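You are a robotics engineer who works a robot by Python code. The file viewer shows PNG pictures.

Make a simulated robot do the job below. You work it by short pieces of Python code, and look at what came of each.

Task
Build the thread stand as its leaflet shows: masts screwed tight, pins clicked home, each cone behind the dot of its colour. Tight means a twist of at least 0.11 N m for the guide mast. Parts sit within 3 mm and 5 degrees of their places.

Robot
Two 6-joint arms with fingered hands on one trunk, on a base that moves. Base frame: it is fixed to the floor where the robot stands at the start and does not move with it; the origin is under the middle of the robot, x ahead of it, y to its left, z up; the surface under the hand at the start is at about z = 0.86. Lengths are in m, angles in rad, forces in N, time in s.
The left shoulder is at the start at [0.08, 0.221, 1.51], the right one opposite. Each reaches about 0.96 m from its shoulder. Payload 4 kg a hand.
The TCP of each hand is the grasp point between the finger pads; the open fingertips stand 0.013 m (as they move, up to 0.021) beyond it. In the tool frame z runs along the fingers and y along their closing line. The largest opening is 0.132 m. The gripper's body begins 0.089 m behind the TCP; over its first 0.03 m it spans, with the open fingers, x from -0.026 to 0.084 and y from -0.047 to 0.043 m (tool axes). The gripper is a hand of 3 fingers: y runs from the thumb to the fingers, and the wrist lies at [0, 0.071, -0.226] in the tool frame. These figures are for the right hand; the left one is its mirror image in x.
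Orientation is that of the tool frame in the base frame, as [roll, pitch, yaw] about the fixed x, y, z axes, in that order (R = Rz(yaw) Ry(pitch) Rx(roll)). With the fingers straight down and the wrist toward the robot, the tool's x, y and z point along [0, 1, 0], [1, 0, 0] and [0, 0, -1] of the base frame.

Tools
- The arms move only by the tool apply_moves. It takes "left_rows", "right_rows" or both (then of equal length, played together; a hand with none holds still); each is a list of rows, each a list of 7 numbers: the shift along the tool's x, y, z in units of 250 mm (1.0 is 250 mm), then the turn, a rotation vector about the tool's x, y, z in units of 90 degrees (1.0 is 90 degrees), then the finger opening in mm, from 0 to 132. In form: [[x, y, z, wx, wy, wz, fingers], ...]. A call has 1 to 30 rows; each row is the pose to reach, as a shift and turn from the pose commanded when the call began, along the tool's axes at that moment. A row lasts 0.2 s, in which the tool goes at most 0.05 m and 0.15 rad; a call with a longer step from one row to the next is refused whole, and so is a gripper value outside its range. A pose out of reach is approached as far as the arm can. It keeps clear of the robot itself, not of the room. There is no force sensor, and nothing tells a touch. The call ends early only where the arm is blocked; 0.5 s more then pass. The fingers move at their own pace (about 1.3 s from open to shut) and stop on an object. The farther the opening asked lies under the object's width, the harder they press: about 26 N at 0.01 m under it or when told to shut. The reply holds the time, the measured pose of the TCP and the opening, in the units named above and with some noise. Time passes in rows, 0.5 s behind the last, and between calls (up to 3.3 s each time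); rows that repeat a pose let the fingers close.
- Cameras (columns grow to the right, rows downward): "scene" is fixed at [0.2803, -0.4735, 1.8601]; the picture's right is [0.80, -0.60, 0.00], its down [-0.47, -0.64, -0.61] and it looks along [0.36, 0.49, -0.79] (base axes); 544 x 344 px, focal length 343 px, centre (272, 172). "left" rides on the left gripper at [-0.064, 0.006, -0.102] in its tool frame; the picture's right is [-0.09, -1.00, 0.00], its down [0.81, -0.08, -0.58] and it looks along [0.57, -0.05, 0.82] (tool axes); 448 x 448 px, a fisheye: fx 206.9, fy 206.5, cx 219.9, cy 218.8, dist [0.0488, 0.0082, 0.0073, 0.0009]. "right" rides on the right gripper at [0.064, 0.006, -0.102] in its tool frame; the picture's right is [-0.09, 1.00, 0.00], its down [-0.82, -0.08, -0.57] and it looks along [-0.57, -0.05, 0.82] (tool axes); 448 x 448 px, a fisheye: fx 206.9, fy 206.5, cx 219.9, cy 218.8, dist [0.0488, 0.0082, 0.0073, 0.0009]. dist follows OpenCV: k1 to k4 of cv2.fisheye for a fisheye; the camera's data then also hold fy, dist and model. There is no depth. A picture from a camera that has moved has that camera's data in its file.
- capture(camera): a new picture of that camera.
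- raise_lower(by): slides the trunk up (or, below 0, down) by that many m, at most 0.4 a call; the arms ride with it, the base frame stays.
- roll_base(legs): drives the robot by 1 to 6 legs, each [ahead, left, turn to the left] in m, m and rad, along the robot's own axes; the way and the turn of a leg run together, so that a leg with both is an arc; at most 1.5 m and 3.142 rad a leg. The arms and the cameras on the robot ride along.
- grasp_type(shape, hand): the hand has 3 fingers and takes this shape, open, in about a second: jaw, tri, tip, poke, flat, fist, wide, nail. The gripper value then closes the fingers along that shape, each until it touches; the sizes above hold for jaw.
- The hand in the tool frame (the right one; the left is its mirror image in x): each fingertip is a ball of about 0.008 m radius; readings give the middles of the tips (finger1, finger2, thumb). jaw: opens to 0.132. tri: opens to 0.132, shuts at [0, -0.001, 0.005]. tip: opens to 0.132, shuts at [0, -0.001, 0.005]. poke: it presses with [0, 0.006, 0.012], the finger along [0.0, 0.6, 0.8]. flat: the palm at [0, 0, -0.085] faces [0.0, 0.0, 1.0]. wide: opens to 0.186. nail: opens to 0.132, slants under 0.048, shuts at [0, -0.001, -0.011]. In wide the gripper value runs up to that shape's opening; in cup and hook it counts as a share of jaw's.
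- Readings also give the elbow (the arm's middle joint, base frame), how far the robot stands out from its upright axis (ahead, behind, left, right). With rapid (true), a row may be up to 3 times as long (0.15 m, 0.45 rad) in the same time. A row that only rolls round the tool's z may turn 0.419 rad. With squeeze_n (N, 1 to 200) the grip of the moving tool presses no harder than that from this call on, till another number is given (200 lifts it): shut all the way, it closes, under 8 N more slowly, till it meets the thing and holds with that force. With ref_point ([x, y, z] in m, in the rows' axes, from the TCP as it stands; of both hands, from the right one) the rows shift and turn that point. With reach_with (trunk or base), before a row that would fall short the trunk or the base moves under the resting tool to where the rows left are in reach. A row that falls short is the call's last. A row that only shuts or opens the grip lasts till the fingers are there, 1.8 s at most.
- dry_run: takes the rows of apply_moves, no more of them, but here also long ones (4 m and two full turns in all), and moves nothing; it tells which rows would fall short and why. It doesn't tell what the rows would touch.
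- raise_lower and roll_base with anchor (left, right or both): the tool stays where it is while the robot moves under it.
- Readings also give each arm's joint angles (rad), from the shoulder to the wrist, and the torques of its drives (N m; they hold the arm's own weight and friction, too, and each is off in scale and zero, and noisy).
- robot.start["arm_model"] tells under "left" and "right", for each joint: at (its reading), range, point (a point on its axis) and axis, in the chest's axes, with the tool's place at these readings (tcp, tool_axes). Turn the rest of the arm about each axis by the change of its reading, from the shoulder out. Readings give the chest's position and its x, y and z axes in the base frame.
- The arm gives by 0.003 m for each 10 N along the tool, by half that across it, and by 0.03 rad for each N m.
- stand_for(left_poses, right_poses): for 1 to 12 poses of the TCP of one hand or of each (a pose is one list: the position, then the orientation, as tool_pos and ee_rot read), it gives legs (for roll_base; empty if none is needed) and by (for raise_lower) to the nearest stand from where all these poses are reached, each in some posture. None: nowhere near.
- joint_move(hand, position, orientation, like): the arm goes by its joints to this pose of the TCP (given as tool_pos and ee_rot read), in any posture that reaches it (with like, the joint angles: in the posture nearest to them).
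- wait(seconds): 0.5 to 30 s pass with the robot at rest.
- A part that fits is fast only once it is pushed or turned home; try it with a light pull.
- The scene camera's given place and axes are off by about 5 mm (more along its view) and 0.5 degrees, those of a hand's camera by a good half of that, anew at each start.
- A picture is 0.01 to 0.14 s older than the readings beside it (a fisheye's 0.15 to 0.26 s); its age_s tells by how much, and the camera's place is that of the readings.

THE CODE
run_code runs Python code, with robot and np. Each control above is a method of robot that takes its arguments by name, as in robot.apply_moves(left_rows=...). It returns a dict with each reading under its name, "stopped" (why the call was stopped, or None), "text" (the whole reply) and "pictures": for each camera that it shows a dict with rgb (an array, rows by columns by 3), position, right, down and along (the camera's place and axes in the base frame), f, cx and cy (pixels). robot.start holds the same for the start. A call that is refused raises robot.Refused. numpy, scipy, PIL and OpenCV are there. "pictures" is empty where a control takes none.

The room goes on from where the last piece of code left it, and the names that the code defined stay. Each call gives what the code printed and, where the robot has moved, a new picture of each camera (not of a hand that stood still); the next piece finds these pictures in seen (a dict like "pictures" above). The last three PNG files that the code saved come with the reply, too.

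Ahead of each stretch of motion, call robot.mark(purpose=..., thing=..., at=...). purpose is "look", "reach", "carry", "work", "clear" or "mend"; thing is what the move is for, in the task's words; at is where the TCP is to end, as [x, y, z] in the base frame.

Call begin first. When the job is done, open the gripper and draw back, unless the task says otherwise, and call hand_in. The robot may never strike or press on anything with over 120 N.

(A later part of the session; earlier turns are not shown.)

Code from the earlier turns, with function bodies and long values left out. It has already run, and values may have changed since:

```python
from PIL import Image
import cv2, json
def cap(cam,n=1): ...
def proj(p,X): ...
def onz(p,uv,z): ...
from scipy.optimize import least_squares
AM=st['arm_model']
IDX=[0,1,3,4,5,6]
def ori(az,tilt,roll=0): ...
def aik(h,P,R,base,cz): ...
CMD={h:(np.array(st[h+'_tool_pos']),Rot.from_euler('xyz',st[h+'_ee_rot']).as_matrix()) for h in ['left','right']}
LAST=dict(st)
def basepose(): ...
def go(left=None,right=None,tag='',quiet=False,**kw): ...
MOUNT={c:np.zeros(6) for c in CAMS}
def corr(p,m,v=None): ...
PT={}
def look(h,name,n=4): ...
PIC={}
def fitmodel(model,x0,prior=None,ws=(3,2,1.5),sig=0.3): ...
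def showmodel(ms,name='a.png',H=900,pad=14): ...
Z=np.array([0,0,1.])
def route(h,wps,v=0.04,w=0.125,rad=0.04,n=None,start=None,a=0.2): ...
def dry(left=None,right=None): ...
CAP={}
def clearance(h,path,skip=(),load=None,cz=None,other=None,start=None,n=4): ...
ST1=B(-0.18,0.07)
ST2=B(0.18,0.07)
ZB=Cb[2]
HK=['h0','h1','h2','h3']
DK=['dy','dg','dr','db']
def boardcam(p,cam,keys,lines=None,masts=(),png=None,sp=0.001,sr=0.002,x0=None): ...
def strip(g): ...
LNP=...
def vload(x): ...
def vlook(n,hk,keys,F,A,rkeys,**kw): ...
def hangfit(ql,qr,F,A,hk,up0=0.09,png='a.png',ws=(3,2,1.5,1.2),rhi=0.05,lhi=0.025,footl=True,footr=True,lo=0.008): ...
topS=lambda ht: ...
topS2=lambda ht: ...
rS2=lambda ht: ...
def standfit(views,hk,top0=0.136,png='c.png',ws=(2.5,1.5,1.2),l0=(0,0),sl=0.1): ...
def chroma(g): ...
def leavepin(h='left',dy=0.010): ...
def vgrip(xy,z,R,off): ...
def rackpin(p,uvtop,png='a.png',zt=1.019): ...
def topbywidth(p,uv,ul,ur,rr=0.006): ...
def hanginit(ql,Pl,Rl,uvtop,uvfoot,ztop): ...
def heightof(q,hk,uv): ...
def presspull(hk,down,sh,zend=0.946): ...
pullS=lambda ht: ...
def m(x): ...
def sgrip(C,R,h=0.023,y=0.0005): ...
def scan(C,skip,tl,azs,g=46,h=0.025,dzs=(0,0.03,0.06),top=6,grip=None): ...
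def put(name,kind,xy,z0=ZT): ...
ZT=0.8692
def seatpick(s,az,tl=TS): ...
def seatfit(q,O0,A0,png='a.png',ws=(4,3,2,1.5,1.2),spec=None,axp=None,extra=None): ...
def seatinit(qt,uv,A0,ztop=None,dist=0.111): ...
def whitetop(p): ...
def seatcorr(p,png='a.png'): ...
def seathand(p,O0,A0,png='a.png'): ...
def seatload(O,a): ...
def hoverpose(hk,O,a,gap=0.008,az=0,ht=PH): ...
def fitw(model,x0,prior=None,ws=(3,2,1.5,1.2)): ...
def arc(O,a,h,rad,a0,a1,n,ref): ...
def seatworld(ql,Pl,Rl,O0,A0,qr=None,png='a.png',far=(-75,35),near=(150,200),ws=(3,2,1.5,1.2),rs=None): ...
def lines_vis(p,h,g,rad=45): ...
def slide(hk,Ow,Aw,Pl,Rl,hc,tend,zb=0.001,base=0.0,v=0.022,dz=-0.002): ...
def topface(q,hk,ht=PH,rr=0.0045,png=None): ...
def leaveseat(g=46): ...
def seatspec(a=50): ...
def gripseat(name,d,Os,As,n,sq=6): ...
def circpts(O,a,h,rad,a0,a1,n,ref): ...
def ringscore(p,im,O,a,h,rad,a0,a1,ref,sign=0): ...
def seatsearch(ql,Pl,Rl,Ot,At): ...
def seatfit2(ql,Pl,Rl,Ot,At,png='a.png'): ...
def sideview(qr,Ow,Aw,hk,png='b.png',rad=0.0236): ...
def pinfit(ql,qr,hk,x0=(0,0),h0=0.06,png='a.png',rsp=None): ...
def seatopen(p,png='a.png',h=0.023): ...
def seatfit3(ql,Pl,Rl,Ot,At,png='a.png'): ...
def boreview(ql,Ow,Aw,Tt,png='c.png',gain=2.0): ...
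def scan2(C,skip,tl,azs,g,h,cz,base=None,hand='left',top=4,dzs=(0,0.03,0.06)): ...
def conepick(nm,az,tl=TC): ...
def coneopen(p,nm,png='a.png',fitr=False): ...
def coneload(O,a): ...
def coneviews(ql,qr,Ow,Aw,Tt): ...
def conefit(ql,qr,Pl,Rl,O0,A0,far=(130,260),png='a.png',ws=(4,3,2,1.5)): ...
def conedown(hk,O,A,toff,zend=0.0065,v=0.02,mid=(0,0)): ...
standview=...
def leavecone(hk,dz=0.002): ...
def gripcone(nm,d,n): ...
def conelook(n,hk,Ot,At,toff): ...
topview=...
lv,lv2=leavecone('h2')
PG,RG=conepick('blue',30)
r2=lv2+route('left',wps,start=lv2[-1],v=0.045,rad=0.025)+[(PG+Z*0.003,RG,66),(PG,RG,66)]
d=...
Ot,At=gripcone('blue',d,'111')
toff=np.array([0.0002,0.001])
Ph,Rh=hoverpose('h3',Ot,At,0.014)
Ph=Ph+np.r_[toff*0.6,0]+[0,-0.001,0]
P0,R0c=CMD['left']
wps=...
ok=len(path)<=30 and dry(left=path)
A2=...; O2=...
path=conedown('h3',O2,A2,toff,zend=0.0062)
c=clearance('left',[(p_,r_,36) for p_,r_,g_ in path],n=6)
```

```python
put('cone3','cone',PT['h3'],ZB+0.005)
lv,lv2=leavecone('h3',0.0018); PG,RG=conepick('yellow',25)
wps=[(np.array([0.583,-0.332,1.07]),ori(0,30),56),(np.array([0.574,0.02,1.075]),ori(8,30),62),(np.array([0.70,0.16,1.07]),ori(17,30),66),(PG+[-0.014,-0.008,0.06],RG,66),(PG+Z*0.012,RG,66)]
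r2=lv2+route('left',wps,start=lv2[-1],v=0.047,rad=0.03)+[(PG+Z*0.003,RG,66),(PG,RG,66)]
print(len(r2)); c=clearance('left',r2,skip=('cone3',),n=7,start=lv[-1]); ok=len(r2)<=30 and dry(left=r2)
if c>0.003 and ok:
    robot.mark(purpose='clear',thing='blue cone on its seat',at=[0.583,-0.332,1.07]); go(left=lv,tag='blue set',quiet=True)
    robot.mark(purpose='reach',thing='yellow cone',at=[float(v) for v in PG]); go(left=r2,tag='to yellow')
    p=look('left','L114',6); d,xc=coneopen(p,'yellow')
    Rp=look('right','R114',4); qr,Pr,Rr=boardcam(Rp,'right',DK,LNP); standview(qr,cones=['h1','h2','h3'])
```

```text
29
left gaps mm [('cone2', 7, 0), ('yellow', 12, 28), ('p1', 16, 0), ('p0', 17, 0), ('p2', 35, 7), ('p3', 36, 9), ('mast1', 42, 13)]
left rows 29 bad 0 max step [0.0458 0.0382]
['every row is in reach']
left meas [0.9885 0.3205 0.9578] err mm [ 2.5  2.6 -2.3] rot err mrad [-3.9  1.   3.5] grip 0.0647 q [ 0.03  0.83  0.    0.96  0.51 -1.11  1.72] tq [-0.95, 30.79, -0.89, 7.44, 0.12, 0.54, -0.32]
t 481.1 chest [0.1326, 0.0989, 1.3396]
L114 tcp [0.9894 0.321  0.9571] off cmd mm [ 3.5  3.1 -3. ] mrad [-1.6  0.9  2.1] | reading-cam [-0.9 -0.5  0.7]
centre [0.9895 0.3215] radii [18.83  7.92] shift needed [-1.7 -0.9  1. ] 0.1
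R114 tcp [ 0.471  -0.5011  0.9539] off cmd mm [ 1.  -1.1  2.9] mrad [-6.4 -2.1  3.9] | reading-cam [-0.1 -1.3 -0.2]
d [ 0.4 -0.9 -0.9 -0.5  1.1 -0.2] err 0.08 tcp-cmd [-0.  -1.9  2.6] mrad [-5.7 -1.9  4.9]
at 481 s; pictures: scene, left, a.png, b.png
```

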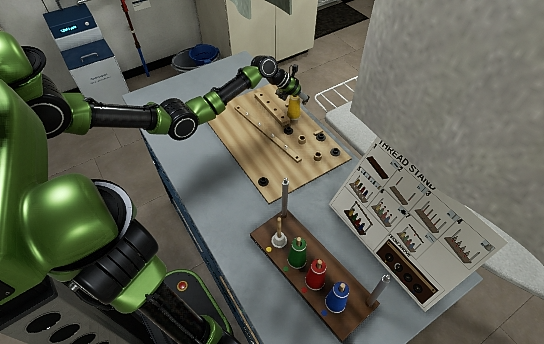

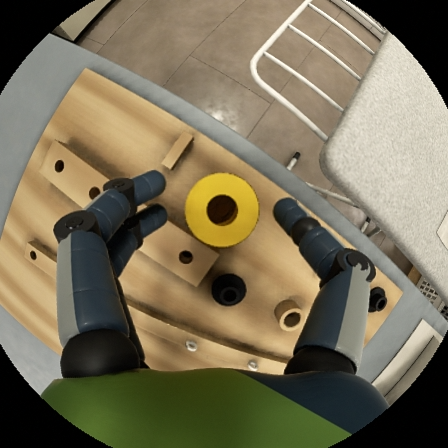

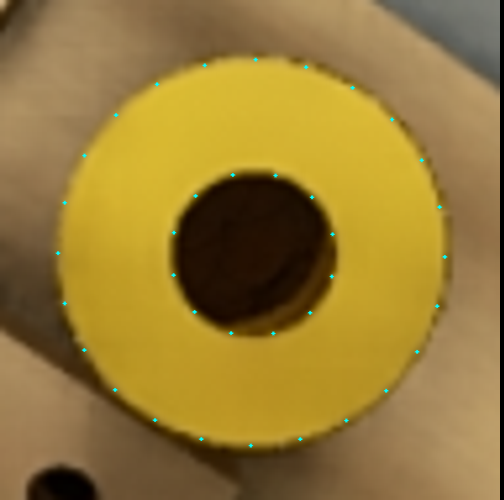

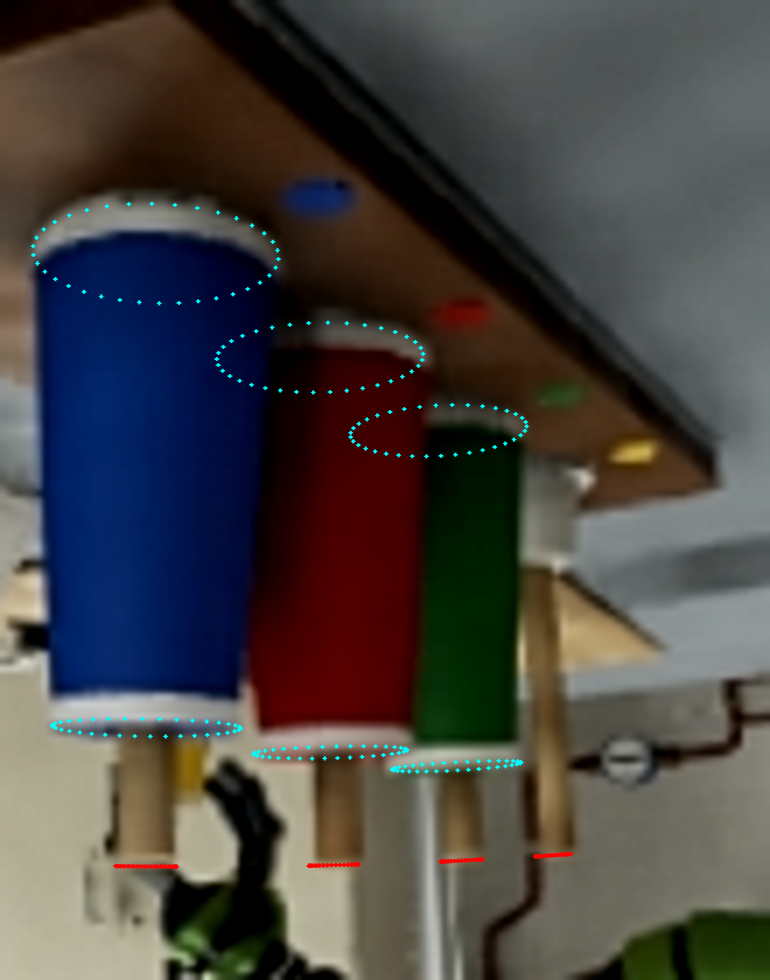

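```python
P0,R0c=CMD['left']; go(left=[(P0+[-0.0015,-0.0008,0],R0c,50)],tag='centre yellow',quiet=True) if False else None
Ot,At=gripcone('yellow',d*1.3,'115')
toff=np.array([-0.0008,0.0015])
Ph,Rh=hoverpose('h0',Ot,At,0.014); Ph=Ph+np.r_[toff*0.6,0]+[0,-0.001,0]; print(Ph)
P0,R0c=CMD['left']
wps=[(P0+[-0.002,0,0.06],R0c,0),(np.array([0.80,0.23,1.08]),ori(16,30),0),(np.array([0.61,0.075,1.13]),ori(5,32),0),(np.array([0.578,-0.02,1.136]),ori(1,30),0),(Ph+[-0.002,0.02,0.01],Rh,0),(Ph+Z*0.003,Rh,0)]
path=route('left',wps,v=0.038,rad=0.025)+[(Ph+Z*0.001,Rh,0),(Ph,Rh,0)]
print(len(path)); c=clearance('left',path,load=coneload(Ot,At),n=6); ok=len(path)<=30 and dry(left=path)
if ok and c>0.004 and abs(np.degrees(np.arctan2(-At[0],-At[2]))-27.7)<1:
    robot.mark(purpose='carry',thing='yellow cone',at=[float(v) for v in Ph]); go(left=path,tag='yellow to h0')
    O2,A2,ql,qr,Pl,Rl=conelook('116','h0',Ot,At,toff)
```

```text
[[-0.0122, 0.0322, 0.0045], [0.0117, 0.0322, 0.005], [-0.001, -0.0327, 0.0041]] 0.0482
L115 tcp [0.988  0.3196 0.958 ] off cmd mm [ 3.6  2.6 -2.1] mrad [-3.3  2.2  2.6] | reading-cam [-1.7  1.1  0.4]
centre [0.9897 0.3209] radii [19.    8.05] shift needed [-0.1 -0.1  0.1] 0.16
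[39.4  0.6 79.6] 27.6
[ 0.5809 -0.1011  1.1246]
24
left gaps mm [('rack', 7, 0), ('table', 7, 0), ('p3', 15, 23), ('rest1', 28, 0), ('mast1', 32, 18), ('capB', 47, 0)]
left rows 24 bad 0 max step [0.0376 0.0293]
['every row is in reach']
left meas [ 0.5842 -0.0991  1.1229] err mm [ 3.3  2.  -1.7] rot err mrad [2.5 0.8 1.9] grip 0.0339 q [-0.91  0.57  0.    2.05  0.12 -1.8   2.38] tq [-1.25, 23.48, -0.95, 5.25, -0.33, 0.76, -0.4]
t 487.5 chest [0.1299, 0.0981, 1.3392]
L116 tcp [ 0.584  -0.0992  1.122 ] off cmd mm [ 3.1  1.9 -2.6] mrad [1.6 1.3 2.1] | reading-cam [0.2 0.1 0.9]
R116 tcp [ 0.471  -0.5009  0.954 ] off cmd mm [ 1.  -0.9  3. ] mrad [-6.5 -2.   4. ] | reading-cam [-0.1 -1.3 -0.3]
d [ 0.4  0.7  0.5 -1.2  0.3  0.7] err 0.12 tcp-cmd [ 2.2  1.4 -2.9] mrad [1.1 2.4 1.3]
d [ 0.3 -1.  -0.9 -0.4  1.2 -0.3] err 0.07 tcp-cmd [ 0.  -1.8  2.6] mrad [-5.9 -1.9  5.1]
sd [0.06 0.06 0.27 1.54 2.43] err 0.18 axis [-0.025  0.021  0.999] in hand [39.2 -0.6 83.4] [26.   1.2] tips above bottom 88.1
bottom - nominal top [ 1.  -0.9  8.8]
at 487 s; pictures: scene, left, c.png, b.png, a.png
```

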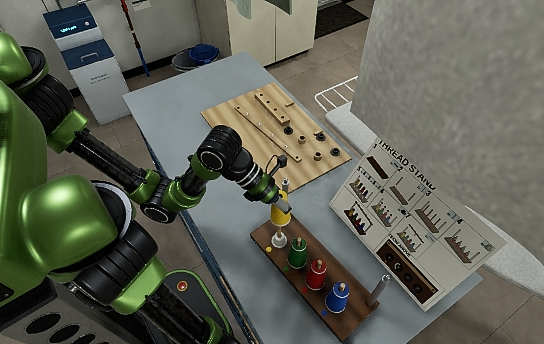

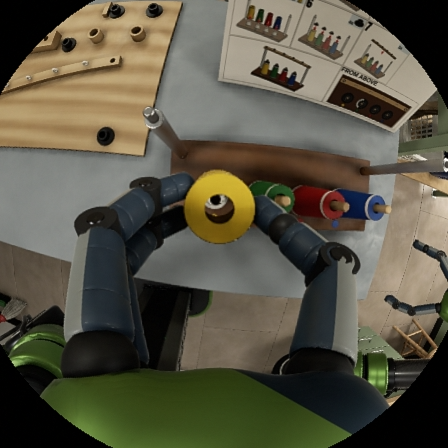

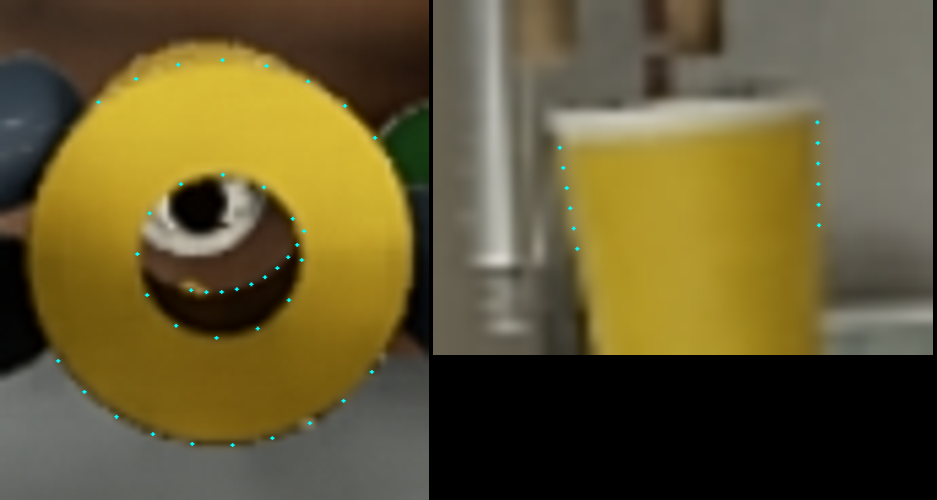

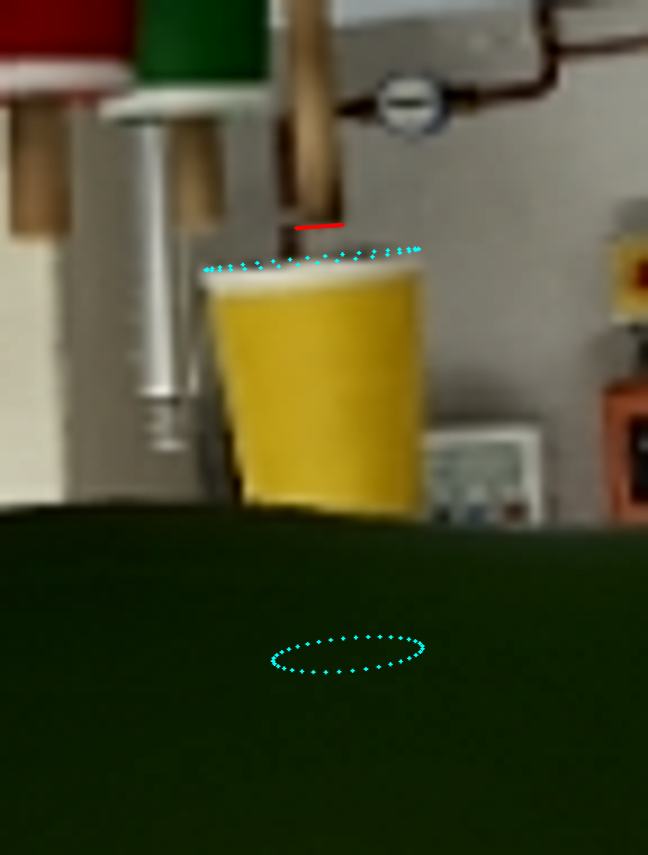

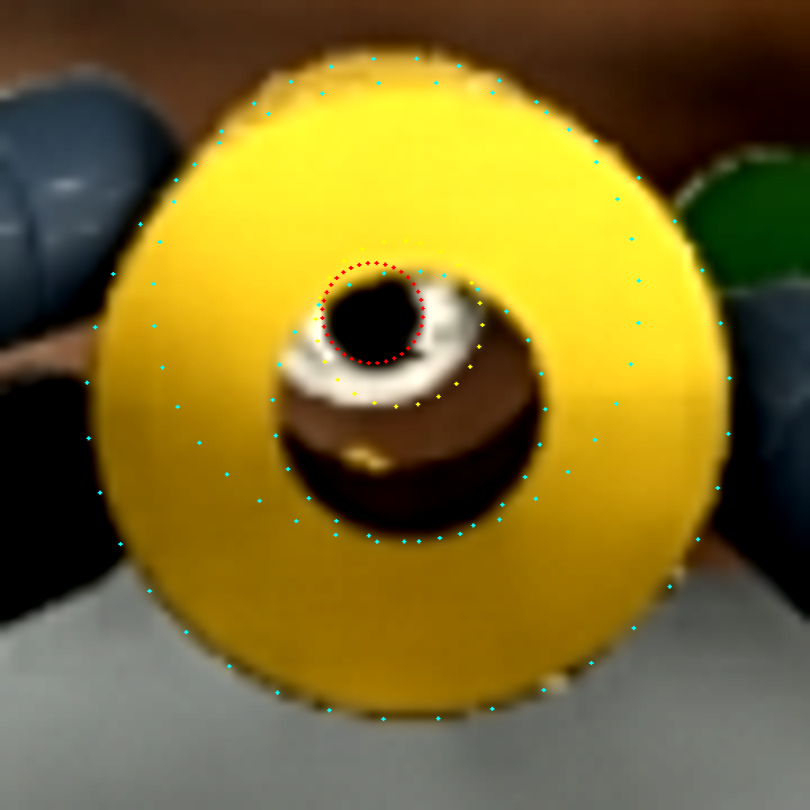

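```python
path=conedown('h0',O2,A2,toff,zend=0.005); print([round((CMD['left'][0][2]-p_[0][2])*1000) for p_ in path])
c=clearance('left',[(p_,r_,36) for p_,r_,g_ in path],n=6)
if dry(left=path) and c>0.004:
    robot.mark(purpose='carry',thing='yellow cone onto its seat',at=[float(v) for v in path[-1][0]])
    go(left=path,tag='yellow down'); print(LAST['left_fingertips'])
    Lp=look('left','L117',6); Rp=look('right','R117',4)
    qr,Pr,Rr=boardcam(Rp,'right',['db','dr','dg'],LNP); standview(qr,cones=['h0'])
    ql,Pl,Rl=boardcam(Lp,'left',[],lines_vis(Lp,'left',36)); topview(ql,'h0')
```

```text
[11, 30, 48, 67, 85, 104, 115, 125, 135, 140, 142]
left gaps mm [('cone1', 8, 10), ('p3', 11, 7), ('p2', 21, 8), ('seat0', 49, 10), ('mast1', 52, 7), ('seat1', 62, 10)]
left rows 11 bad 0 max step [0.0185 0.0178]
['every row is in reach']
left meas [ 0.5849 -0.1     0.9825] err mm [ 2.6  2.2 -0.3] rot err mrad [-0.1  1.8  2.1] grip 0.0339 q [-0.9   0.33  0.    1.93  0.12 -1.47  2.35] tq [-2.28, 18.77, -0.95, 6.19, -0.22, 0.44, -0.24]
t 490.1 chest [0.1296, 0.0983, 1.3393]
[[-0.0121, 0.0228, 0.0037], [0.012, 0.0249, 0.0056], [-0.0004, -0.0253, 0.0038]]
L117 tcp [ 0.5863 -0.1003  0.9811] off cmd mm [ 4.   1.9 -1.7] mrad [0.4 0.6 3.2] | reading-cam [-1.4  0.3  1.4]
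R117 tcp [ 0.471 -0.501  0.954] off cmd mm [ 1. -1.  3.] mrad [-6.5 -2.2  4. ] | reading-cam [-0.1 -1.4 -0.3]
d [ 0.4 -0.9 -0.9 -0.3  0.9 -0.1] err 0.07 tcp-cmd [ 0.1 -1.9  2.7] mrad [-6.1 -2.   4.8]
d [ 0.3  1.3  0.4 -2.  -0.4  1.5] err 0.12 tcp-cmd [ 2.5  1.5 -1.8] mrad [0.4 2.6 1.7]
at 490 s; pictures: scene, left, b.png, a.png
```

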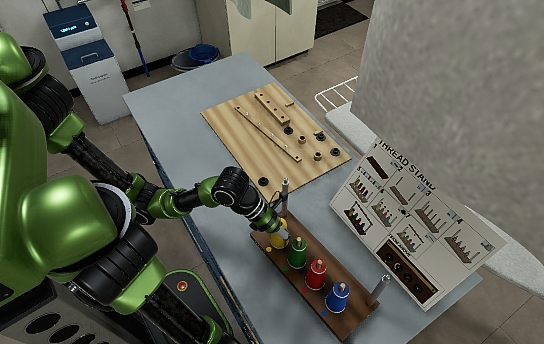

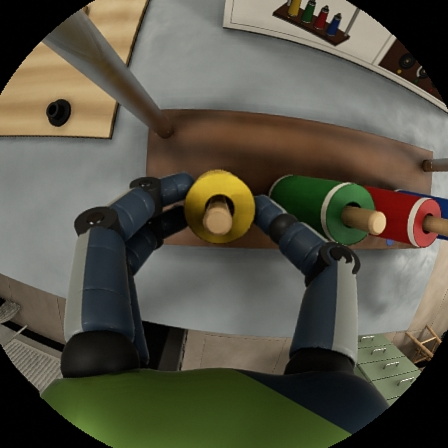

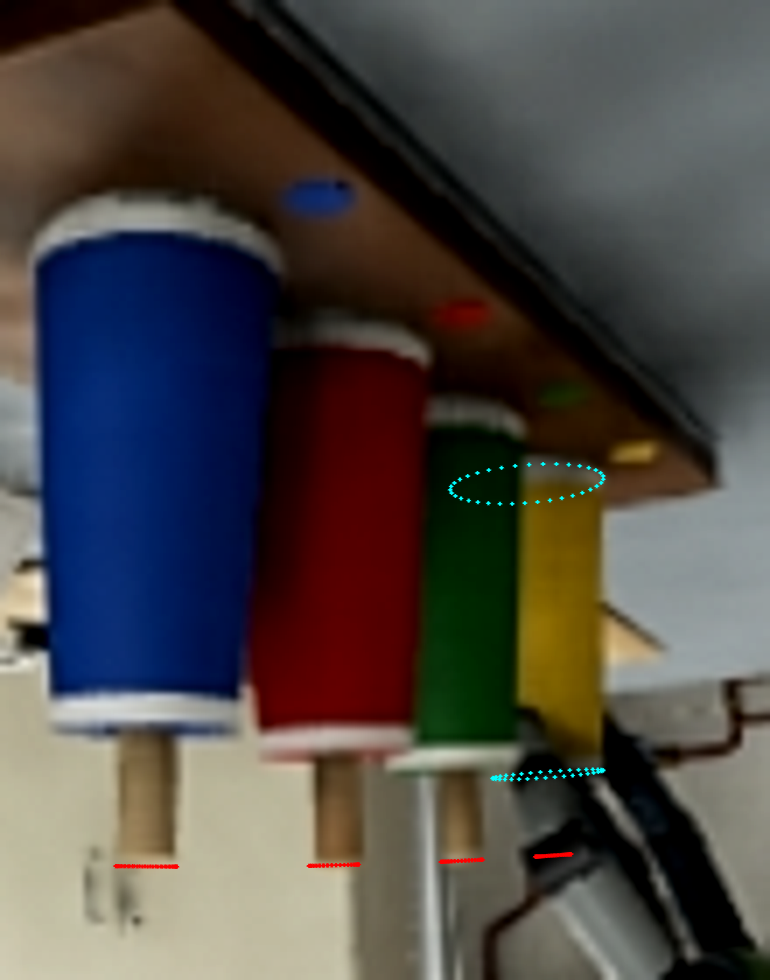

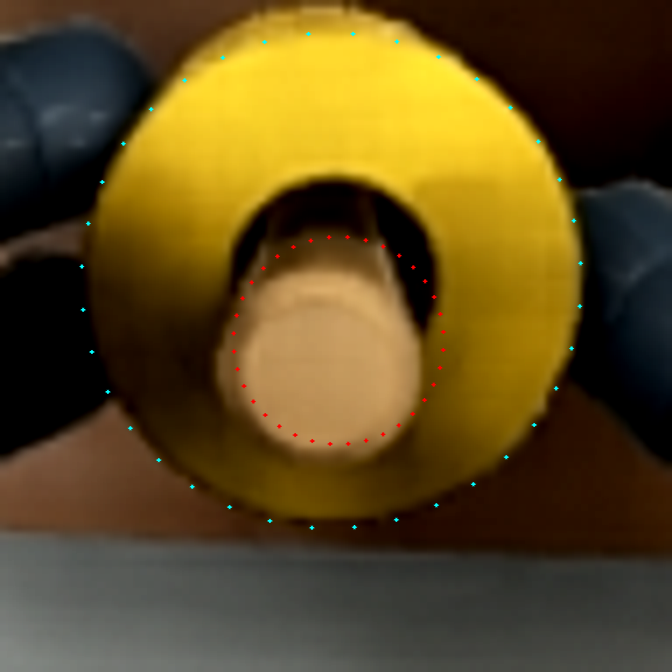

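```python
def gam(im,g=0.5): return (255*(im/255.)**g).astype(np.uint8)
views={}
for k in 'ABCD':
    C=np.r_[CAP[k][:2],ZT+0.008]; o=[]
    for n,p in PIC.items():
        if not n.startswith('L') or 'tcp' not in p: continue
        try: num=int(''.join(c for c in n[1:] if c.isdigit()))
        except: continue
        if num<68: continue
        q=corr(p,MOUNT['left'],np.zeros(6)); v=C-q['position']; dist=np.linalg.norm(v); u=proj(q,C)[0]
        if np.hypot(u[0]-220,u[1]-219)<215 and u[1]<360 and 12<u[1] and 12<u[0]<436 and dist<0.3: o.append((round(dist,3),n,round(np.degrees(np.arccos(-v[2]/dist))),u.round().astype(int).tolist()))
    views[k]=sorted(o); print(k,sorted(o)[:10])
tiles=[]
for k in 'ABCD':
    row=[]
    for dist,n,ang,u in views[k][:7]:
        im=np.pad(PIC[n]['rgb'],((30,30),(30,30),(0,0)))[u[1]+30-26:u[1]+30+26,u[0]+30-26:u[0]+30+26]; t=np.array(Image.fromarray(gam(im)).resize((208,208),Image.BICUBIC)); cv2.putText(t,n,(2,14),0,0.5,(255,0,0),1); row.append(t)
    while len(row)<7: row.append(np.zeros((208,208,3),np.uint8))
    tiles.append(np.hstack(row))
Image.fromarray(np.vstack(tiles)).save('a.png')
```

```text
A [(np.float64(0.203), 'L77', 47, [61, 358]), (np.float64(0.22), 'L103', 23, [267, 260]), (np.float64(0.221), 'L102', 23, [269, 260]), (np.float64(0.246), 'L84', 57, [230, 343]), (np.float64(0.247), 'L83', 57, [232, 345])]
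B [(np.float64(0.162), 'L91', 31, [118, 261]), (np.float64(0.163), 'L92', 31, [118, 260]), (np.float64(0.205), 'L83', 49, [408, 129]), (np.float64(0.205), 'L84', 49, [406, 128]), (np.float64(0.212), 'L71', 34, [248, 212]), (np.float64(0.212), 'L72', 34, [250, 212]), (np.float64(0.225), 'L114', 26, [230, 292]), (np.float64(0.225), 'L115', 26, [229, 290]), (np.float64(0.245), 'L97', 54, [375, 359]), (np.float64(0.255), 'L76', 57, [83, 69])]
C [(np.float64(0.161), 'L91', 30, [293, 272]), (np.float64(0.162), 'L92', 30, [293, 271]), (np.float64(0.233), 'L76', 54, [211, 48]), (np.float64(0.235), 'L77', 54, [210, 46]), (np.float64(0.264), 'L114', 40, [339, 272]), (np.float64(0.264), 'L115', 40, [339, 270]), (np.float64(0.267), 'L71', 49, [356, 218]), (np.float64(0.267), 'L72', 49, [357, 217])]
D [(np.float64(0.208), 'L76', 49, [292, 91]), (np.float64(0.209), 'L77', 49, [291, 89]), (np.float64(0.221), 'L91', 51, [347, 331]), (np.float64(0.221), 'L92', 51, [346, 330])]
at 490 s; pictures: a.png
```

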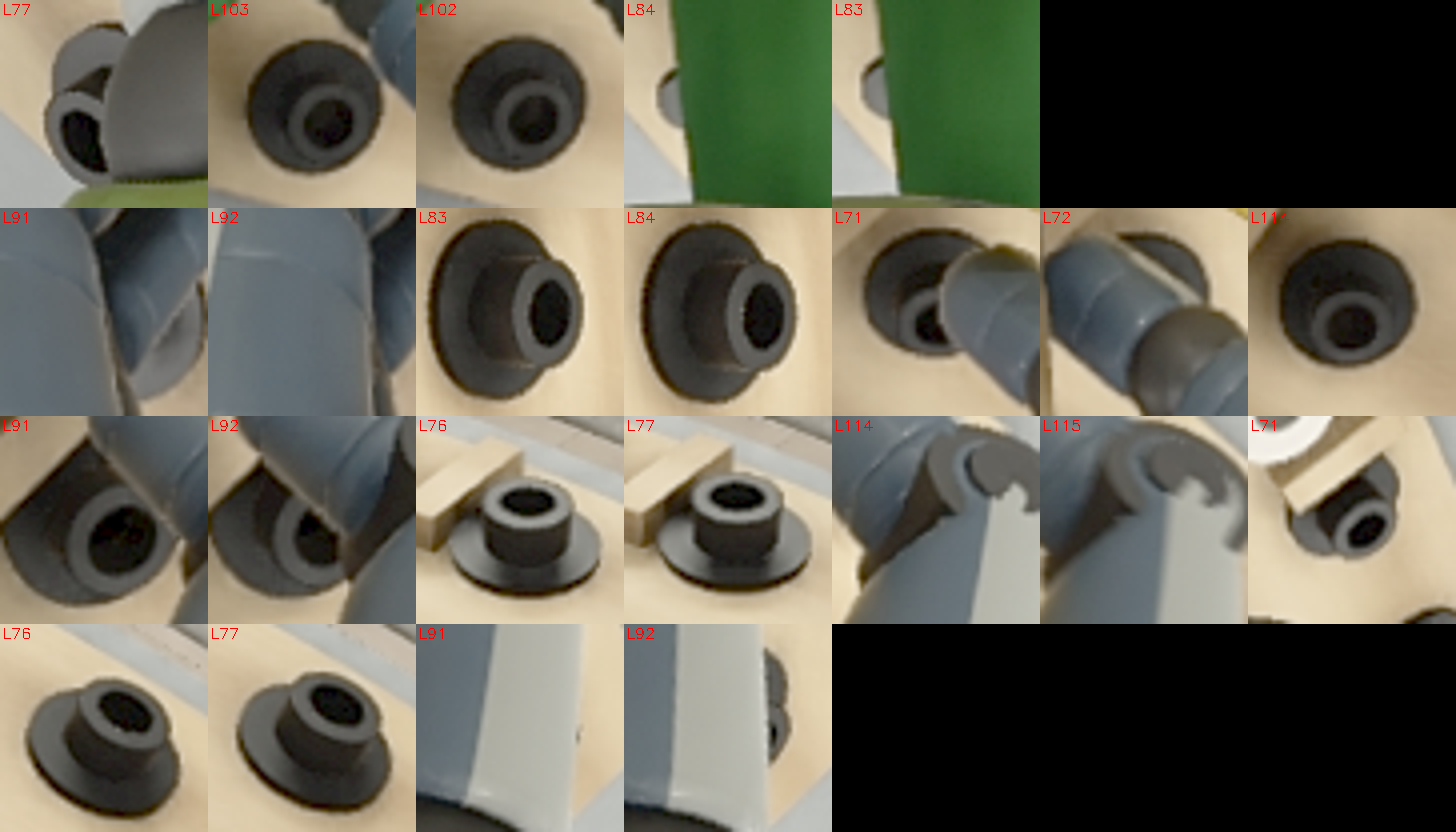

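```python
vs=[('A','L102'),('B','L83'),('C','L76'),('D','L76'),('B','L114')]
Q=[corr(PIC[n],MOUNT['left'],np.zeros(6)) for k,n in vs]
def capspec(q,C,rf,tf,rh,hh,rb,full=False):
    ref=q['position']-C; ref=ref-Z*ref[2]; ref/=np.linalg.norm(ref); el=np.degrees(np.arccos((q['position']-C)[2]/np.linalg.norm(q['position']-C)))
    sp=arc(C,Z,0,rf,-60,60,10,ref)+arc(C,Z,hh,rb,0,330,12,ref)
    if el>40: sp+=arc(C,Z,hh,rh,120,240,8,ref)+arc(C,Z,hh,rh,-60,60,8,ref)+arc(C,Z,tf,rf,85,115,3,ref)+arc(C,Z,tf,rf,-115,-85,3,ref)+arc(C,Z,tf,rh,-50,50,6,ref)
    else: sp+=arc(C,Z,tf,rf,80,140,6,ref)+arc(C,Z,tf,rf,-140,-80,6,ref)+arc(C,Z,hh,rh,-60,60,8,ref)
    return sp
def m(x):
    return [(q,np.r_[x[5+2*i:7+2*i],ZT],Z,capspec(q,np.r_[x[5+2*i:7+2*i],ZT],*x[:5])) for i,q in enumerate(Q)]
x0=np.r_[0.018,0.003,0.010,0.017,0.0064,np.concatenate([CAP[k][:2] for k,n in vs])]
x,sd,e=fitmodel(m,x0,ws=(3,2.5,2,1.5,1.2)); print((x[:5]*1000).round(2),(sd[:5]*1000).round(2),x[5:].reshape(-1,2).round(4),e)
ms=[(dict(q,rgb=gam(q['rgb'])),*r_[1:]) for q,r_ in zip(Q,m(x))]; showmodel(ms,'a.png',H=280,pad=6)
```

```text
[18.78  3.64 10.59 15.82  6.61] [0.07 0.23 0.05 0.11 0.05] [[0.6886 0.1214]
 [0.9155 0.2642]
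 [0.9923 0.1563]
 [0.9843 0.067 ]
 [0.9157 0.2645]] 0.08950550358385524
at 490 s; pictures: a.png
```

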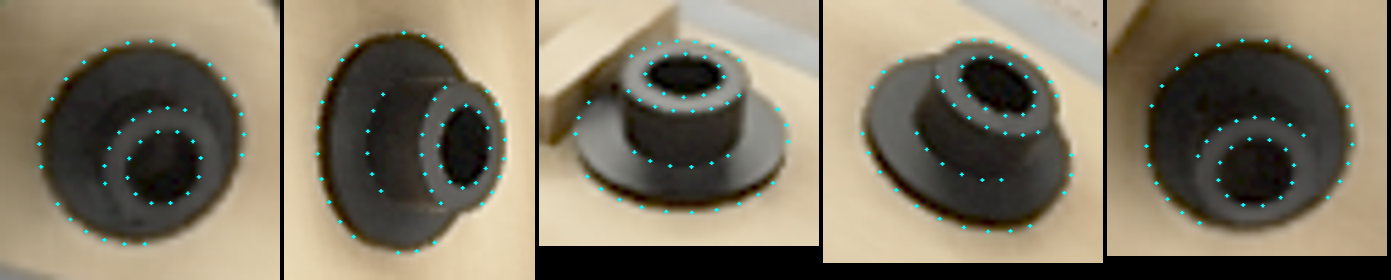

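```python
for k,xy in zip('ABCD',[(0.6886,0.1214),(0.9156,0.2643),(0.9923,0.1563),(0.9843,0.067)]): CAP[k]=np.r_[xy,ZT]
S=cap('scene') if True else None
Image.fromarray(gam(S['rgb'][150:344,0:330],0.6)).resize((1320,776),Image.BICUBIC).save('a.png')
Image.fromarray(gam(PIC['R117']['rgb'][::-1,::-1],0.7)).resize((1120,1120),Image.BICUBIC).save('b.png')
print([k for k in PIC][:90]); print(LAST['text'][:2500])
```

```text
['L3', 'L4', 'L5', 'R5', 'L6', 'R6', 'L7', 'R7', 'L8', 'R8', 'R9_0', 'R9_1', 'L9', 'R10', 'L10', 'R11_0', 'R11_1', 'R12_0', 'R13', 'R14', 'R15', 'R16', 'R17', 'L17', 'R18', 'R19', 'R20', 'R21', 'L21', 'R22', 'L22', 'R23', 'R24', 'R25', 'L25', 'R26', 'L26', 'L27', 'L28_0', 'L28_1', 'L29', 'L30_0', 'L30_1', 'L31', 'L32_0', 'L33', 'R34', 'L35', 'L36', 'R36', 'L37', 'L38', 'L39', 'L40', 'L41', 'R41', 'L42', 'R42', 'L43', 'R43', 'L44', 'R44', 'L44b', 'L45', 'R45', 'L46', 'R46', 'L47', 'R47', 'L47b', 'R47b', 'L48', 'R48', 'L49', 'R49', 'L50', 'R50', 'L51', 'R51', 'L52', 'R52', 'L53', 'R53', 'L54', 'R54', 'L55', 'R55', 'L56', 'R56', 'L57']
clock: 490.1
left_tool_pos: [0.5849, -0.1, 0.9825]
left_ee_rot: [3.12, 0.455, 3.134]
left_grip_width: 0.0339
left_shape: jaw
left_fingertips: [[-0.0121, 0.0228, 0.0037], [0.012, 0.0249, 0.0056], [-0.0004, -0.0253, 0.0038]]
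left_joint angles: [-0.904, 0.333, 0.0, 1.929, 0.12, -1.473, 2.346]
left_joint torques: [-2.28, 18.77, -0.95, 6.19, -0.22, 0.44, -0.24]
left_elbow: [0.3066, 0.1994, 0.9969]
right_tool_pos: [0.4709, -0.5024, 0.9537]
right_ee_rot: [-3.137, 0.43, -1.912]
right_grip_width: 0.1125
right_shape: jaw
right_fingertips: [[0.0126, 0.0626, 0.0063], [-0.0116, 0.0627, 0.0054], [-0.0003, -0.0654, 0.0048]]
right_joint angles: [1.215, 0.358, 0.0, 1.799, 0.808, -1.815, 2.772]
right_joint torques: [-1.37, 21.01, 2.51, 4.43, 0.2, 0.07, -0.21]
right_elbow: [0.2648, -0.2749, 1.002]
left joints allow a turn about the tool's z of: [0.873, -0.524]
trunk travel left (down, up): [-0.593, 0.247]
robot x, y, heading: [0.129, 0.1028, -0.002]
stands out: [0.484, 0.29, 0.319, 0.727]
chest position: [0.1296, 0.0983, 1.3393]
chest axes: [[1.0, -0.0042, -0.0016], [0.0042, 1.0, 0.002], [0.0016, -0.002, 1.0]]
at 490 s; pictures: a.png, b.png
```

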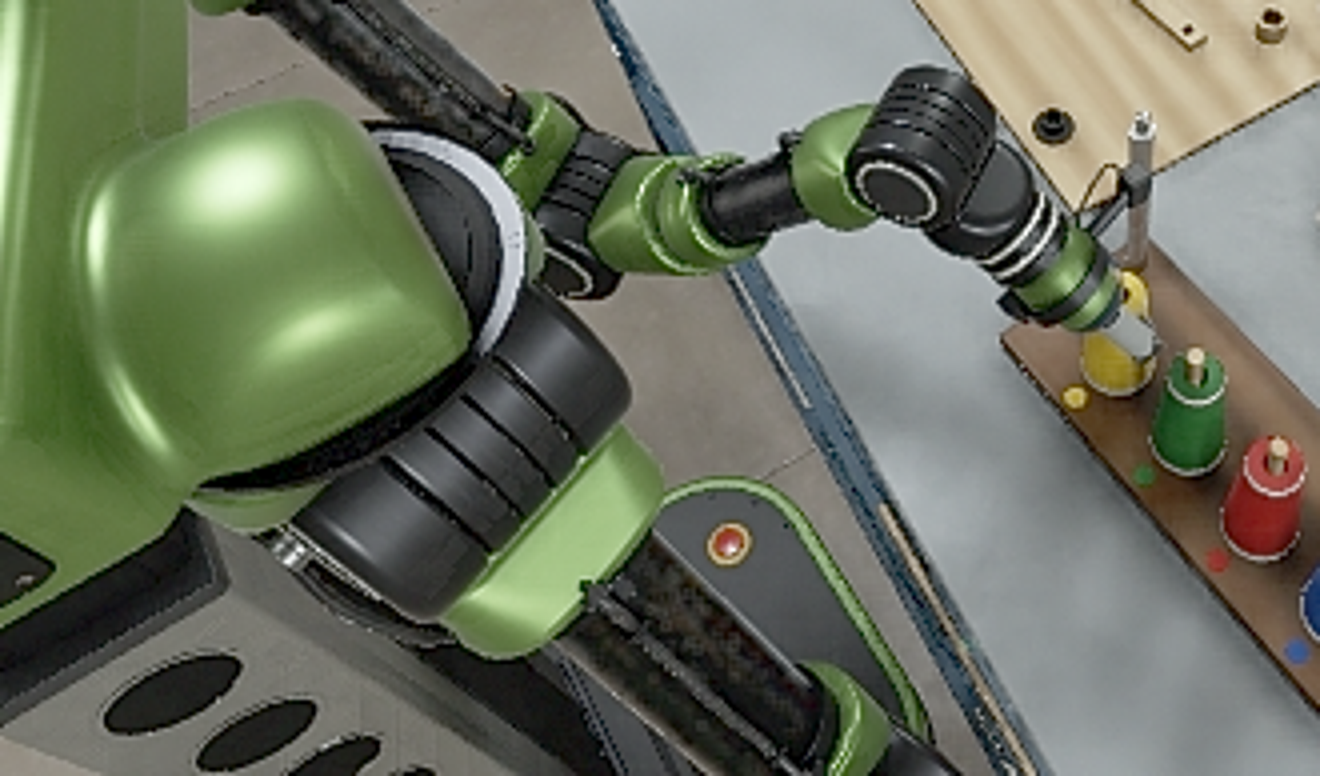

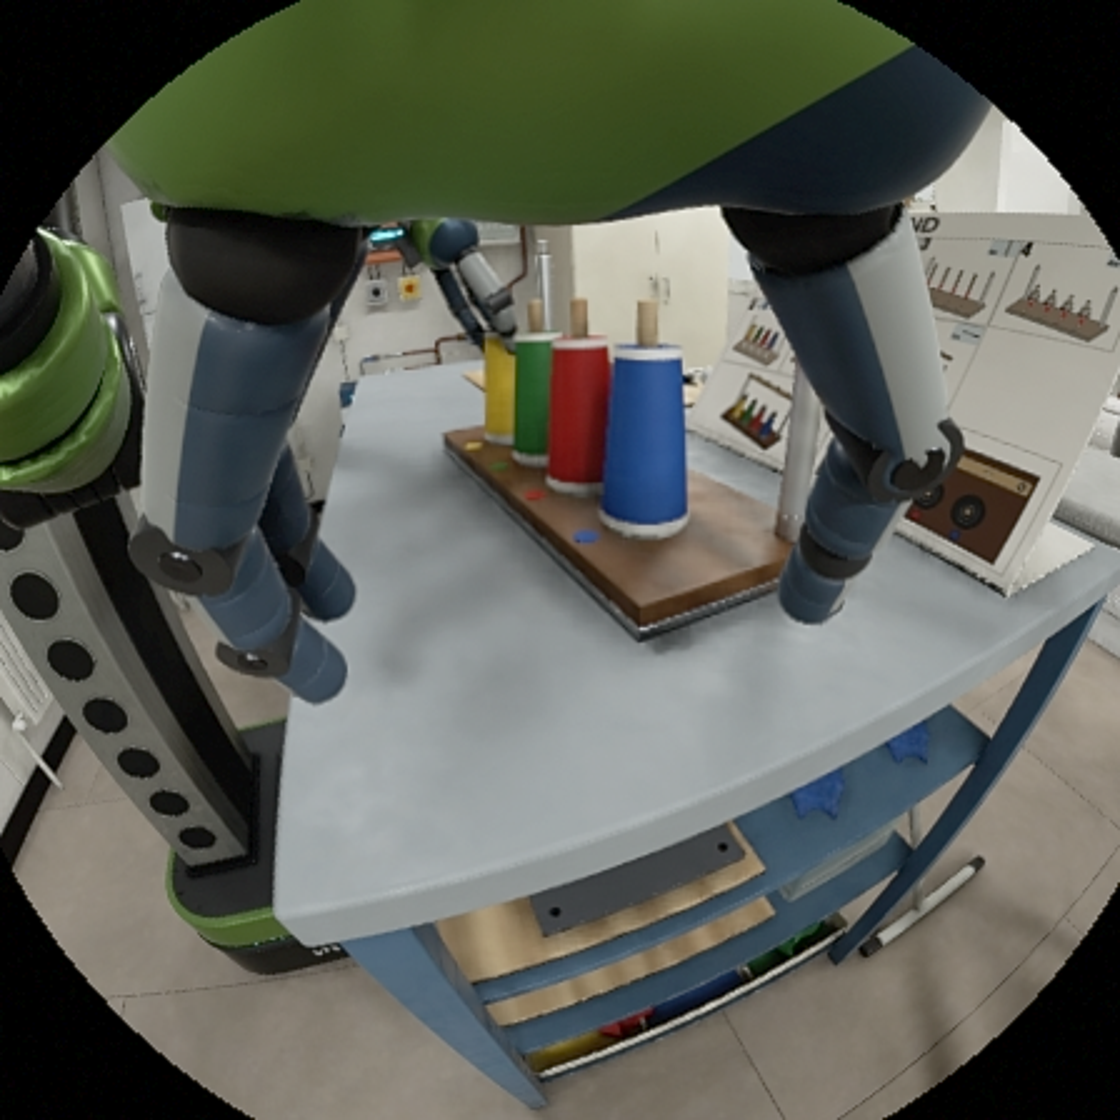

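```python
qR=qr; Sx=SC if 'SC' in globals() else None
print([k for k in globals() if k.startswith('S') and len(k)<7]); print(MOUNT.keys())
qs=corr(S,MOUNT['scene'],np.zeros(6)) if 'scene' in MOUNT else S
ps=np.array([(665,495),(700,481),(740,477),(775,490),(797,513),(850,592),(905,675),(928,722)])/4+[0,150]-0.375
pr=447-(np.array([(168,858),(166,885),(180,906),(213,921),(270,919),(240,730),(285,718)])/2.5-0.3)
c0=np.array(basepose()[:2])
def rr(X,a,b,rho):
    d=np.abs(X[:,:2]-c0)-[a-rho,b-rho]; return np.linalg.norm(np.clip(d,0,None),axis=1)+np.minimum(d.max(1),0)-rho
def f(x): return np.r_[rr(onz(qs,ps,x[3]),*x[:3]),rr(onz(qR,pr,x[3]),*x[:3])]
r_=least_squares(f,[0.29,0.25,0.1,0.25]); print(r_.x.round(3),(r_.fun*1000).round(0))
print(onz(qs,ps,r_.x[3]).round(3)[:,:2].tolist(),onz(qR,pr,r_.x[3]).round(3)[:,:2].tolist())
leg=447-(np.array([(540,1107),(548,1100),(836,965)])/2.5-0.3); print('leg feet',onz(qR,leg,0).round(3))
sh=np.array([(594,0),(660,140),(727,282),(808,440),(900,615),(985,775)])/4+[0,150]-0.375
for z in (0.1,0.2,0.3): X=onz(qs,sh,z); print(z,np.polyfit(X[:,1],X[:,0],1).round(3))
```

```text
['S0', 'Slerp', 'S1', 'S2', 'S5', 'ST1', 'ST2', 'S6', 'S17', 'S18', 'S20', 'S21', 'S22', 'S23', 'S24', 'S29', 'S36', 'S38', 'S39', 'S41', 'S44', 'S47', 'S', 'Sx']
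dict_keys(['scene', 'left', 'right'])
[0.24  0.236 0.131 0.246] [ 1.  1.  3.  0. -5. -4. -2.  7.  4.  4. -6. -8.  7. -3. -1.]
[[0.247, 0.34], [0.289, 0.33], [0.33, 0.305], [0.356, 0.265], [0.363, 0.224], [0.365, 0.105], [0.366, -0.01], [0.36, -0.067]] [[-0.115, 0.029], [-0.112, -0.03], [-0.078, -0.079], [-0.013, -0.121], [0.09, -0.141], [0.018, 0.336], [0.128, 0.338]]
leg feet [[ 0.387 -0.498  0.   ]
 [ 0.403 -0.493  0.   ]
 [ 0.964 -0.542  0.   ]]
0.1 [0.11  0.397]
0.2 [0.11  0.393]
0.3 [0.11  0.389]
at 490 s; pictures: none, as the robot has not moved
```

```python
BC=(PT['barL']+PT['barR'])/2; bd=(PT['barL']-PT['barR'])[:2]; azb=np.degrees(np.arctan2(bd[1],bd[0]))-180; print(BC,azb)
MC=(ST1+ST2)/2; md=(ST1-ST2)[:2]; azm=np.degrees(np.arctan2(md[1],md[0]))-180; print(MC,azm)
def marg(h,P,R,base,cz):
    q,m,e=aik(h,P,R,base,cz); rg=np.array(AM[h]['range']); jm=min(min(q[i]-rg[i,0],rg[i,1]-q[i]) for i in IDX); return min(m*1000,jm*200),q
res=[]
for th in (-15,-20,-25,-30):
  for y in (0.10,0.05,0.0):
    ext=0.11*np.cos(np.radians(-th-5))+0.105*np.sin(np.radians(-th-5))+0.131; x=0.393+0.11*y-ext-0.022
    for cz in (1.30,1.34,1.38,1.42,1.46):
        b=(x,y,np.radians(th)); o={}
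        for k in 'ABCD': o[k]=max(marg('left',CAP[k]+Z*0.018,ori(az,0),b,cz)[0] for az in range(-30,91,15))
        for hk in HK: o[hk]=max(marg('left',np.r_[PT[hk][:2],1.055],ori(az,0),b,cz)[0] for az in range(-60,31,15))
        o['mid']=max(marg('left',np.array([0.70,0.08,1.06]),ori(az,0),b,cz)[0] for az in range(-60,31,15))
        o['bp']=marg('left',np.r_[BC[:2],0.883],ori(azb,0),b,cz)[0]; o['bm']=min(marg('left',np.r_[MC[:2],z],ori(azm,0),b,cz)[0] for z in (1.08,1.115))
        o['R']=marg('right',*CMD['right'],b,cz)[0]
        res.append((min(o.values()),th,round(x,3),y,cz,{k:round(v) for k,v in o.items()}))
for r_ in sorted(res,key=lambda r:-r[0])[:14]: print(r_)
```

```text
[0.8378 0.31   0.8812] -86.75796239127531
[ 0.66   -0.2172  0.8827] -88.00500206110469
(np.float64(-41.987966733923884), -20, np.float64(0.118), 0.1, 1.46, {'A': 138, 'B': 43, 'C': -28, 'D': -39, 'h0': 70, 'h1': 87, 'h2': 101, 'h3': 58, 'mid': 70, 'bp': -10, 'bm': -42, 'R': 71})
(np.float64(-43.21618686264852), -15, np.float64(0.124), 0.1, 1.42, {'A': 123, 'B': 51, 'C': -21, 'D': -33, 'h0': 55, 'h1': 79, 'h2': 91, 'h3': 52, 'mid': 54, 'bp': 0, 'bm': -43, 'R': 61})
(np.float64(-50.149725666776334), -15, np.float64(0.124), 0.1, 1.46, {'A': 134, 'B': 38, 'C': -38, 'D': -50, 'h0': 74, 'h1': 89, 'h2': 97, 'h3': 43, 'mid': 73, 'bp': -18, 'bm': -29, 'R': 76})
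(np.float64(-52.98883285331), -25, np.float64(0.112), 0.1, 1.46, {'A': 143, 'B': 48, 'C': -18, 'D': -27, 'h0': 66, 'h1': 85, 'h2': 95, 'h3': 74, 'mid': 66, 'bp': -3, 'bm': -53, 'R': 67})
(np.float64(-55.096344321596376), -15, np.float64(0.124), 0.1, 1.38, {'A': 110, 'B': 69, 'C': -5, 'D': -18, 'h0': 39, 'h1': 62, 'h2': 76, 'h3': 60, 'mid': 34, 'bp': -41, 'bm': -55, 'R': 47})
(np.float64(-55.25547473322625), -20, np.float64(0.118), 0.1, 1.42, {'A': 127, 'B': 59, 'C': -10, 'D': -21, 'h0': 51, 'h1': 74, 'h2': 85, 'h3': 68, 'mid': 49, 'bp': -16, 'bm': -55, 'R': 56})
(np.float64(-58.95487825033649), -15, np.float64(0.119), 0.05, 1.46, {'A': 139, 'B': 32, 'C': -37, 'D': -43, 'h0': 64, 'h1': 82, 'h2': 89, 'h3': 81, 'mid': 64, 'bp': -26, 'bm': -59, 'R': 61})
(np.float64(-62.668412407527185), -30, np.float64(0.107), 0.1, 1.46, {'A': 140, 'B': 54, 'C': -8, 'D': -19, 'h0': 63, 'h1': 83, 'h2': 89, 'h3': 80, 'mid': 62, 'bp': 4, 'bm': -63, 'R': 65})
(np.float64(-65.50314865900235), -25, np.float64(0.112), 0.1, 1.42, {'A': 124, 'B': 67, 'C': 0, 'D': -12, 'h0': 47, 'h1': 69, 'h2': 79, 'h3': 72, 'mid': 45, 'bp': -27, 'bm': -66, 'R': 53})
(np.float64(-66.39667912716752), -20, np.float64(0.118), 0.1, 1.38, {'A': 107, 'B': 77, 'C': 5, 'D': -8, 'h0': 38, 'h1': 57, 'h2': 70, 'h3': 70, 'mid': 30, 'bp': -50, 'bm': -66, 'R': 42})
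(np.float64(-67.65061559776449), -20, np.float64(0.112), 0.05, 1.46, {'A': 135, 'B': 40, 'C': -27, 'D': -32, 'h0': 64, 'h1': 78, 'h2': 87, 'h3': 84, 'mid': 60, 'bp': -19, 'bm': -68, 'R': 55})
(np.float64(-67.90754442287393), -15, np.float64(0.124), 0.1, 1.34, {'A': 90, 'B': 82, 'C': 8, 'D': -6, 'h0': 31, 'h1': 46, 'h2': 65, 'h3': 64, 'mid': 16, 'bp': -68, 'bm': -65, 'R': 33})
(np.float64(-71.64417895440928), -15, np.float64(0.119), 0.05, 1.42, {'A': 119, 'B': 52, 'C': -19, 'D': -26, 'h0': 56, 'h1': 64, 'h2': 81, 'h3': 80, 'mid': 44, 'bp': -8, 'bm': -72, 'R': 47})
(np.float64(-74.67851026149548), -30, np.float64(0.107), 0.1, 1.42, {'A': 120, 'B': 74, 'C': 10, 'D': -1, 'h0': 45, 'h1': 64, 'h2': 73, 'h3': 90, 'mid': 41, 'bp': -35, 'bm': -75, 'R': 50})
at 490 s; pictures: none, as the robot has not moved
```

```python
res=[]
for th in (0,-15,-25,-35,-45):
  for y in (0.15,0.19,0.23,0.27,0.31):
    an=np.radians(abs(-th-5)); ext=0.11*np.cos(an)+0.105*np.sin(an)+0.131; x=0.393+0.11*y-ext-0.022
    for cz in (1.30,1.34,1.38):
        b=(x,y,np.radians(th)); o={}
        for k in 'ABCD': o[k]=max(marg('left',CAP[k]+Z*0.018,ori(az,0),b,cz)[0] for az in range(-30,91,15))
        for hk in HK: o[hk]=max(marg('left',np.r_[PT[hk][:2],1.055],ori(az,0),b,cz)[0] for az in range(-30,31,15))
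        o['mid']=max(marg('left',np.array([0.70,0.08,1.06]),ori(az,0),b,cz)[0] for az in range(-60,31,15))
        o['bp'],q1=marg('left',np.r_[BC[:2],0.883],ori(azb+180,0),b,cz); o['bm']=min(marg('left',np.r_[MC[:2],z],ori(azm+180,0),b,cz)[0] for z in (1.08,1.115))
        if q1[6]>0: o['bp']=-99
        o['R']=marg('right',*CMD['right'],b,cz)[0]
        res.append((round(min(o.values())),th,round(x,3),y,cz,{k:round(v) for k,v in o.items()}))
for r_ in sorted(res,key=lambda r:-r[0])[:16]: print(r_)
```

```text
(6, -35, np.float64(0.118), 0.23, 1.34, {'A': 85, 'B': 106, 'C': 36, 'D': 16, 'h0': 37, 'h1': 53, 'h2': 86, 'h3': 24, 'mid': 20, 'bp': 6, 'bm': 45, 'R': 46})
(3, -35, np.float64(0.118), 0.23, 1.38, {'A': 103, 'B': 103, 'C': 23, 'D': 3, 'h0': 54, 'h1': 68, 'h2': 81, 'h3': 19, 'mid': 34, 'bp': 9, 'bm': 55, 'R': 34})
(1, -35, np.float64(0.118), 0.23, 1.3, {'A': 74, 'B': 97, 'C': 44, 'D': 24, 'h0': 20, 'h1': 44, 'h2': 77, 'h3': 26, 'mid': 1, 'bp': 3, 'bm': 35, 'R': 56})
(0, -25, np.float64(0.122), 0.19, 1.3, {'A': 69, 'B': 104, 'C': 31, 'D': 9, 'h0': 20, 'h1': 50, 'h2': 76, 'h3': 24, 'mid': 5, 'bp': 0, 'bm': 40, 'R': 44})
(0, -25, np.float64(0.122), 0.19, 1.34, {'A': 81, 'B': 99, 'C': 19, 'D': 0, 'h0': 36, 'h1': 56, 'h2': 83, 'h3': 22, 'mid': 23, 'bp': 2, 'bm': 49, 'R': 57})
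(-4, -35, np.float64(0.122), 0.27, 1.3, {'A': 72, 'B': 99, 'C': 39, 'D': 15, 'h0': 34, 'h1': 56, 'h2': 55, 'h3': -4, 'mid': 10, 'bp': 18, 'bm': 37, 'R': 23})
(-5, -15, np.float64(0.13), 0.15, 1.3, {'A': 76, 'B': 91, 'C': 13, 'D': -4, 'h0': 21, 'h1': 49, 'h2': 73, 'h3': 26, 'mid': 8, 'bp': -5, 'bm': 44, 'R': 35})
(-5, -25, np.float64(0.126), 0.23, 1.3, {'A': 78, 'B': 100, 'C': 23, 'D': -1, 'h0': 34, 'h1': 55, 'h2': 54, 'h3': -5, 'mid': 14, 'bp': 14, 'bm': 36, 'R': 60})
(-6, -45, np.float64(0.114), 0.23, 1.38, {'A': 94, 'B': 119, 'C': 44, 'D': 25, 'h0': 42, 'h1': 54, 'h2': 85, 'h3': 53, 'mid': 30, 'bp': -6, 'bm': 37, 'R': 2})
(-7, -35, np.float64(0.122), 0.27, 1.34, {'A': 93, 'B': 106, 'C': 27, 'D': 3, 'h0': 48, 'h1': 69, 'h2': 53, 'h3': -7, 'mid': 20, 'bp': 22, 'bm': 38, 'R': 14})
(-8, -35, np.float64(0.113), 0.19, 1.38, {'A': 93, 'B': 101, 'C': 29, 'D': 13, 'h0': 43, 'h1': 58, 'h2': 85, 'h3': 53, 'mid': 32, 'bp': -8, 'bm': 42, 'R': 64})
(-8, -45, np.float64(0.114), 0.23, 1.34, {'A': 76, 'B': 113, 'C': 53, 'D': 39, 'h0': 24, 'h1': 45, 'h2': 70, 'h3': 53, 'mid': 9, 'bp': -8, 'bm': 26, 'R': 13})
(-9, -45, np.float64(0.118), 0.27, 1.3, {'A': 70, 'B': 92, 'C': 61, 'D': 41, 'h0': 19, 'h1': 39, 'h2': 76, 'h3': 30, 'mid': -3, 'bp': 6, 'bm': 30, 'R': -9})
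(-10, -35, np.float64(0.113), 0.19, 1.34, {'A': 82, 'B': 117, 'C': 43, 'D': 23, 'h0': 24, 'h1': 51, 'h2': 71, 'h3': 55, 'mid': 12, 'bp': -10, 'bm': 31, 'R': 57})
(-11, -25, np.float64(0.126), 0.23, 1.34, {'A': 92, 'B': 99, 'C': 13, 'D': -11, 'h0': 50, 'h1': 68, 'h2': 58, 'h3': -7, 'mid': 26, 'bp': 18, 'bm': 36, 'R': 73})
(-11, -35, np.float64(0.113), 0.19, 1.3, {'A': 73, 'B': 107, 'C': 47, 'D': 35, 'h0': 12, 'h1': 36, 'h2': 58, 'h3': 51, 'mid': -7, 'bp': -11, 'bm': 22, 'R': 45})
at 490 s; pictures: none, as the robot has not moved
```

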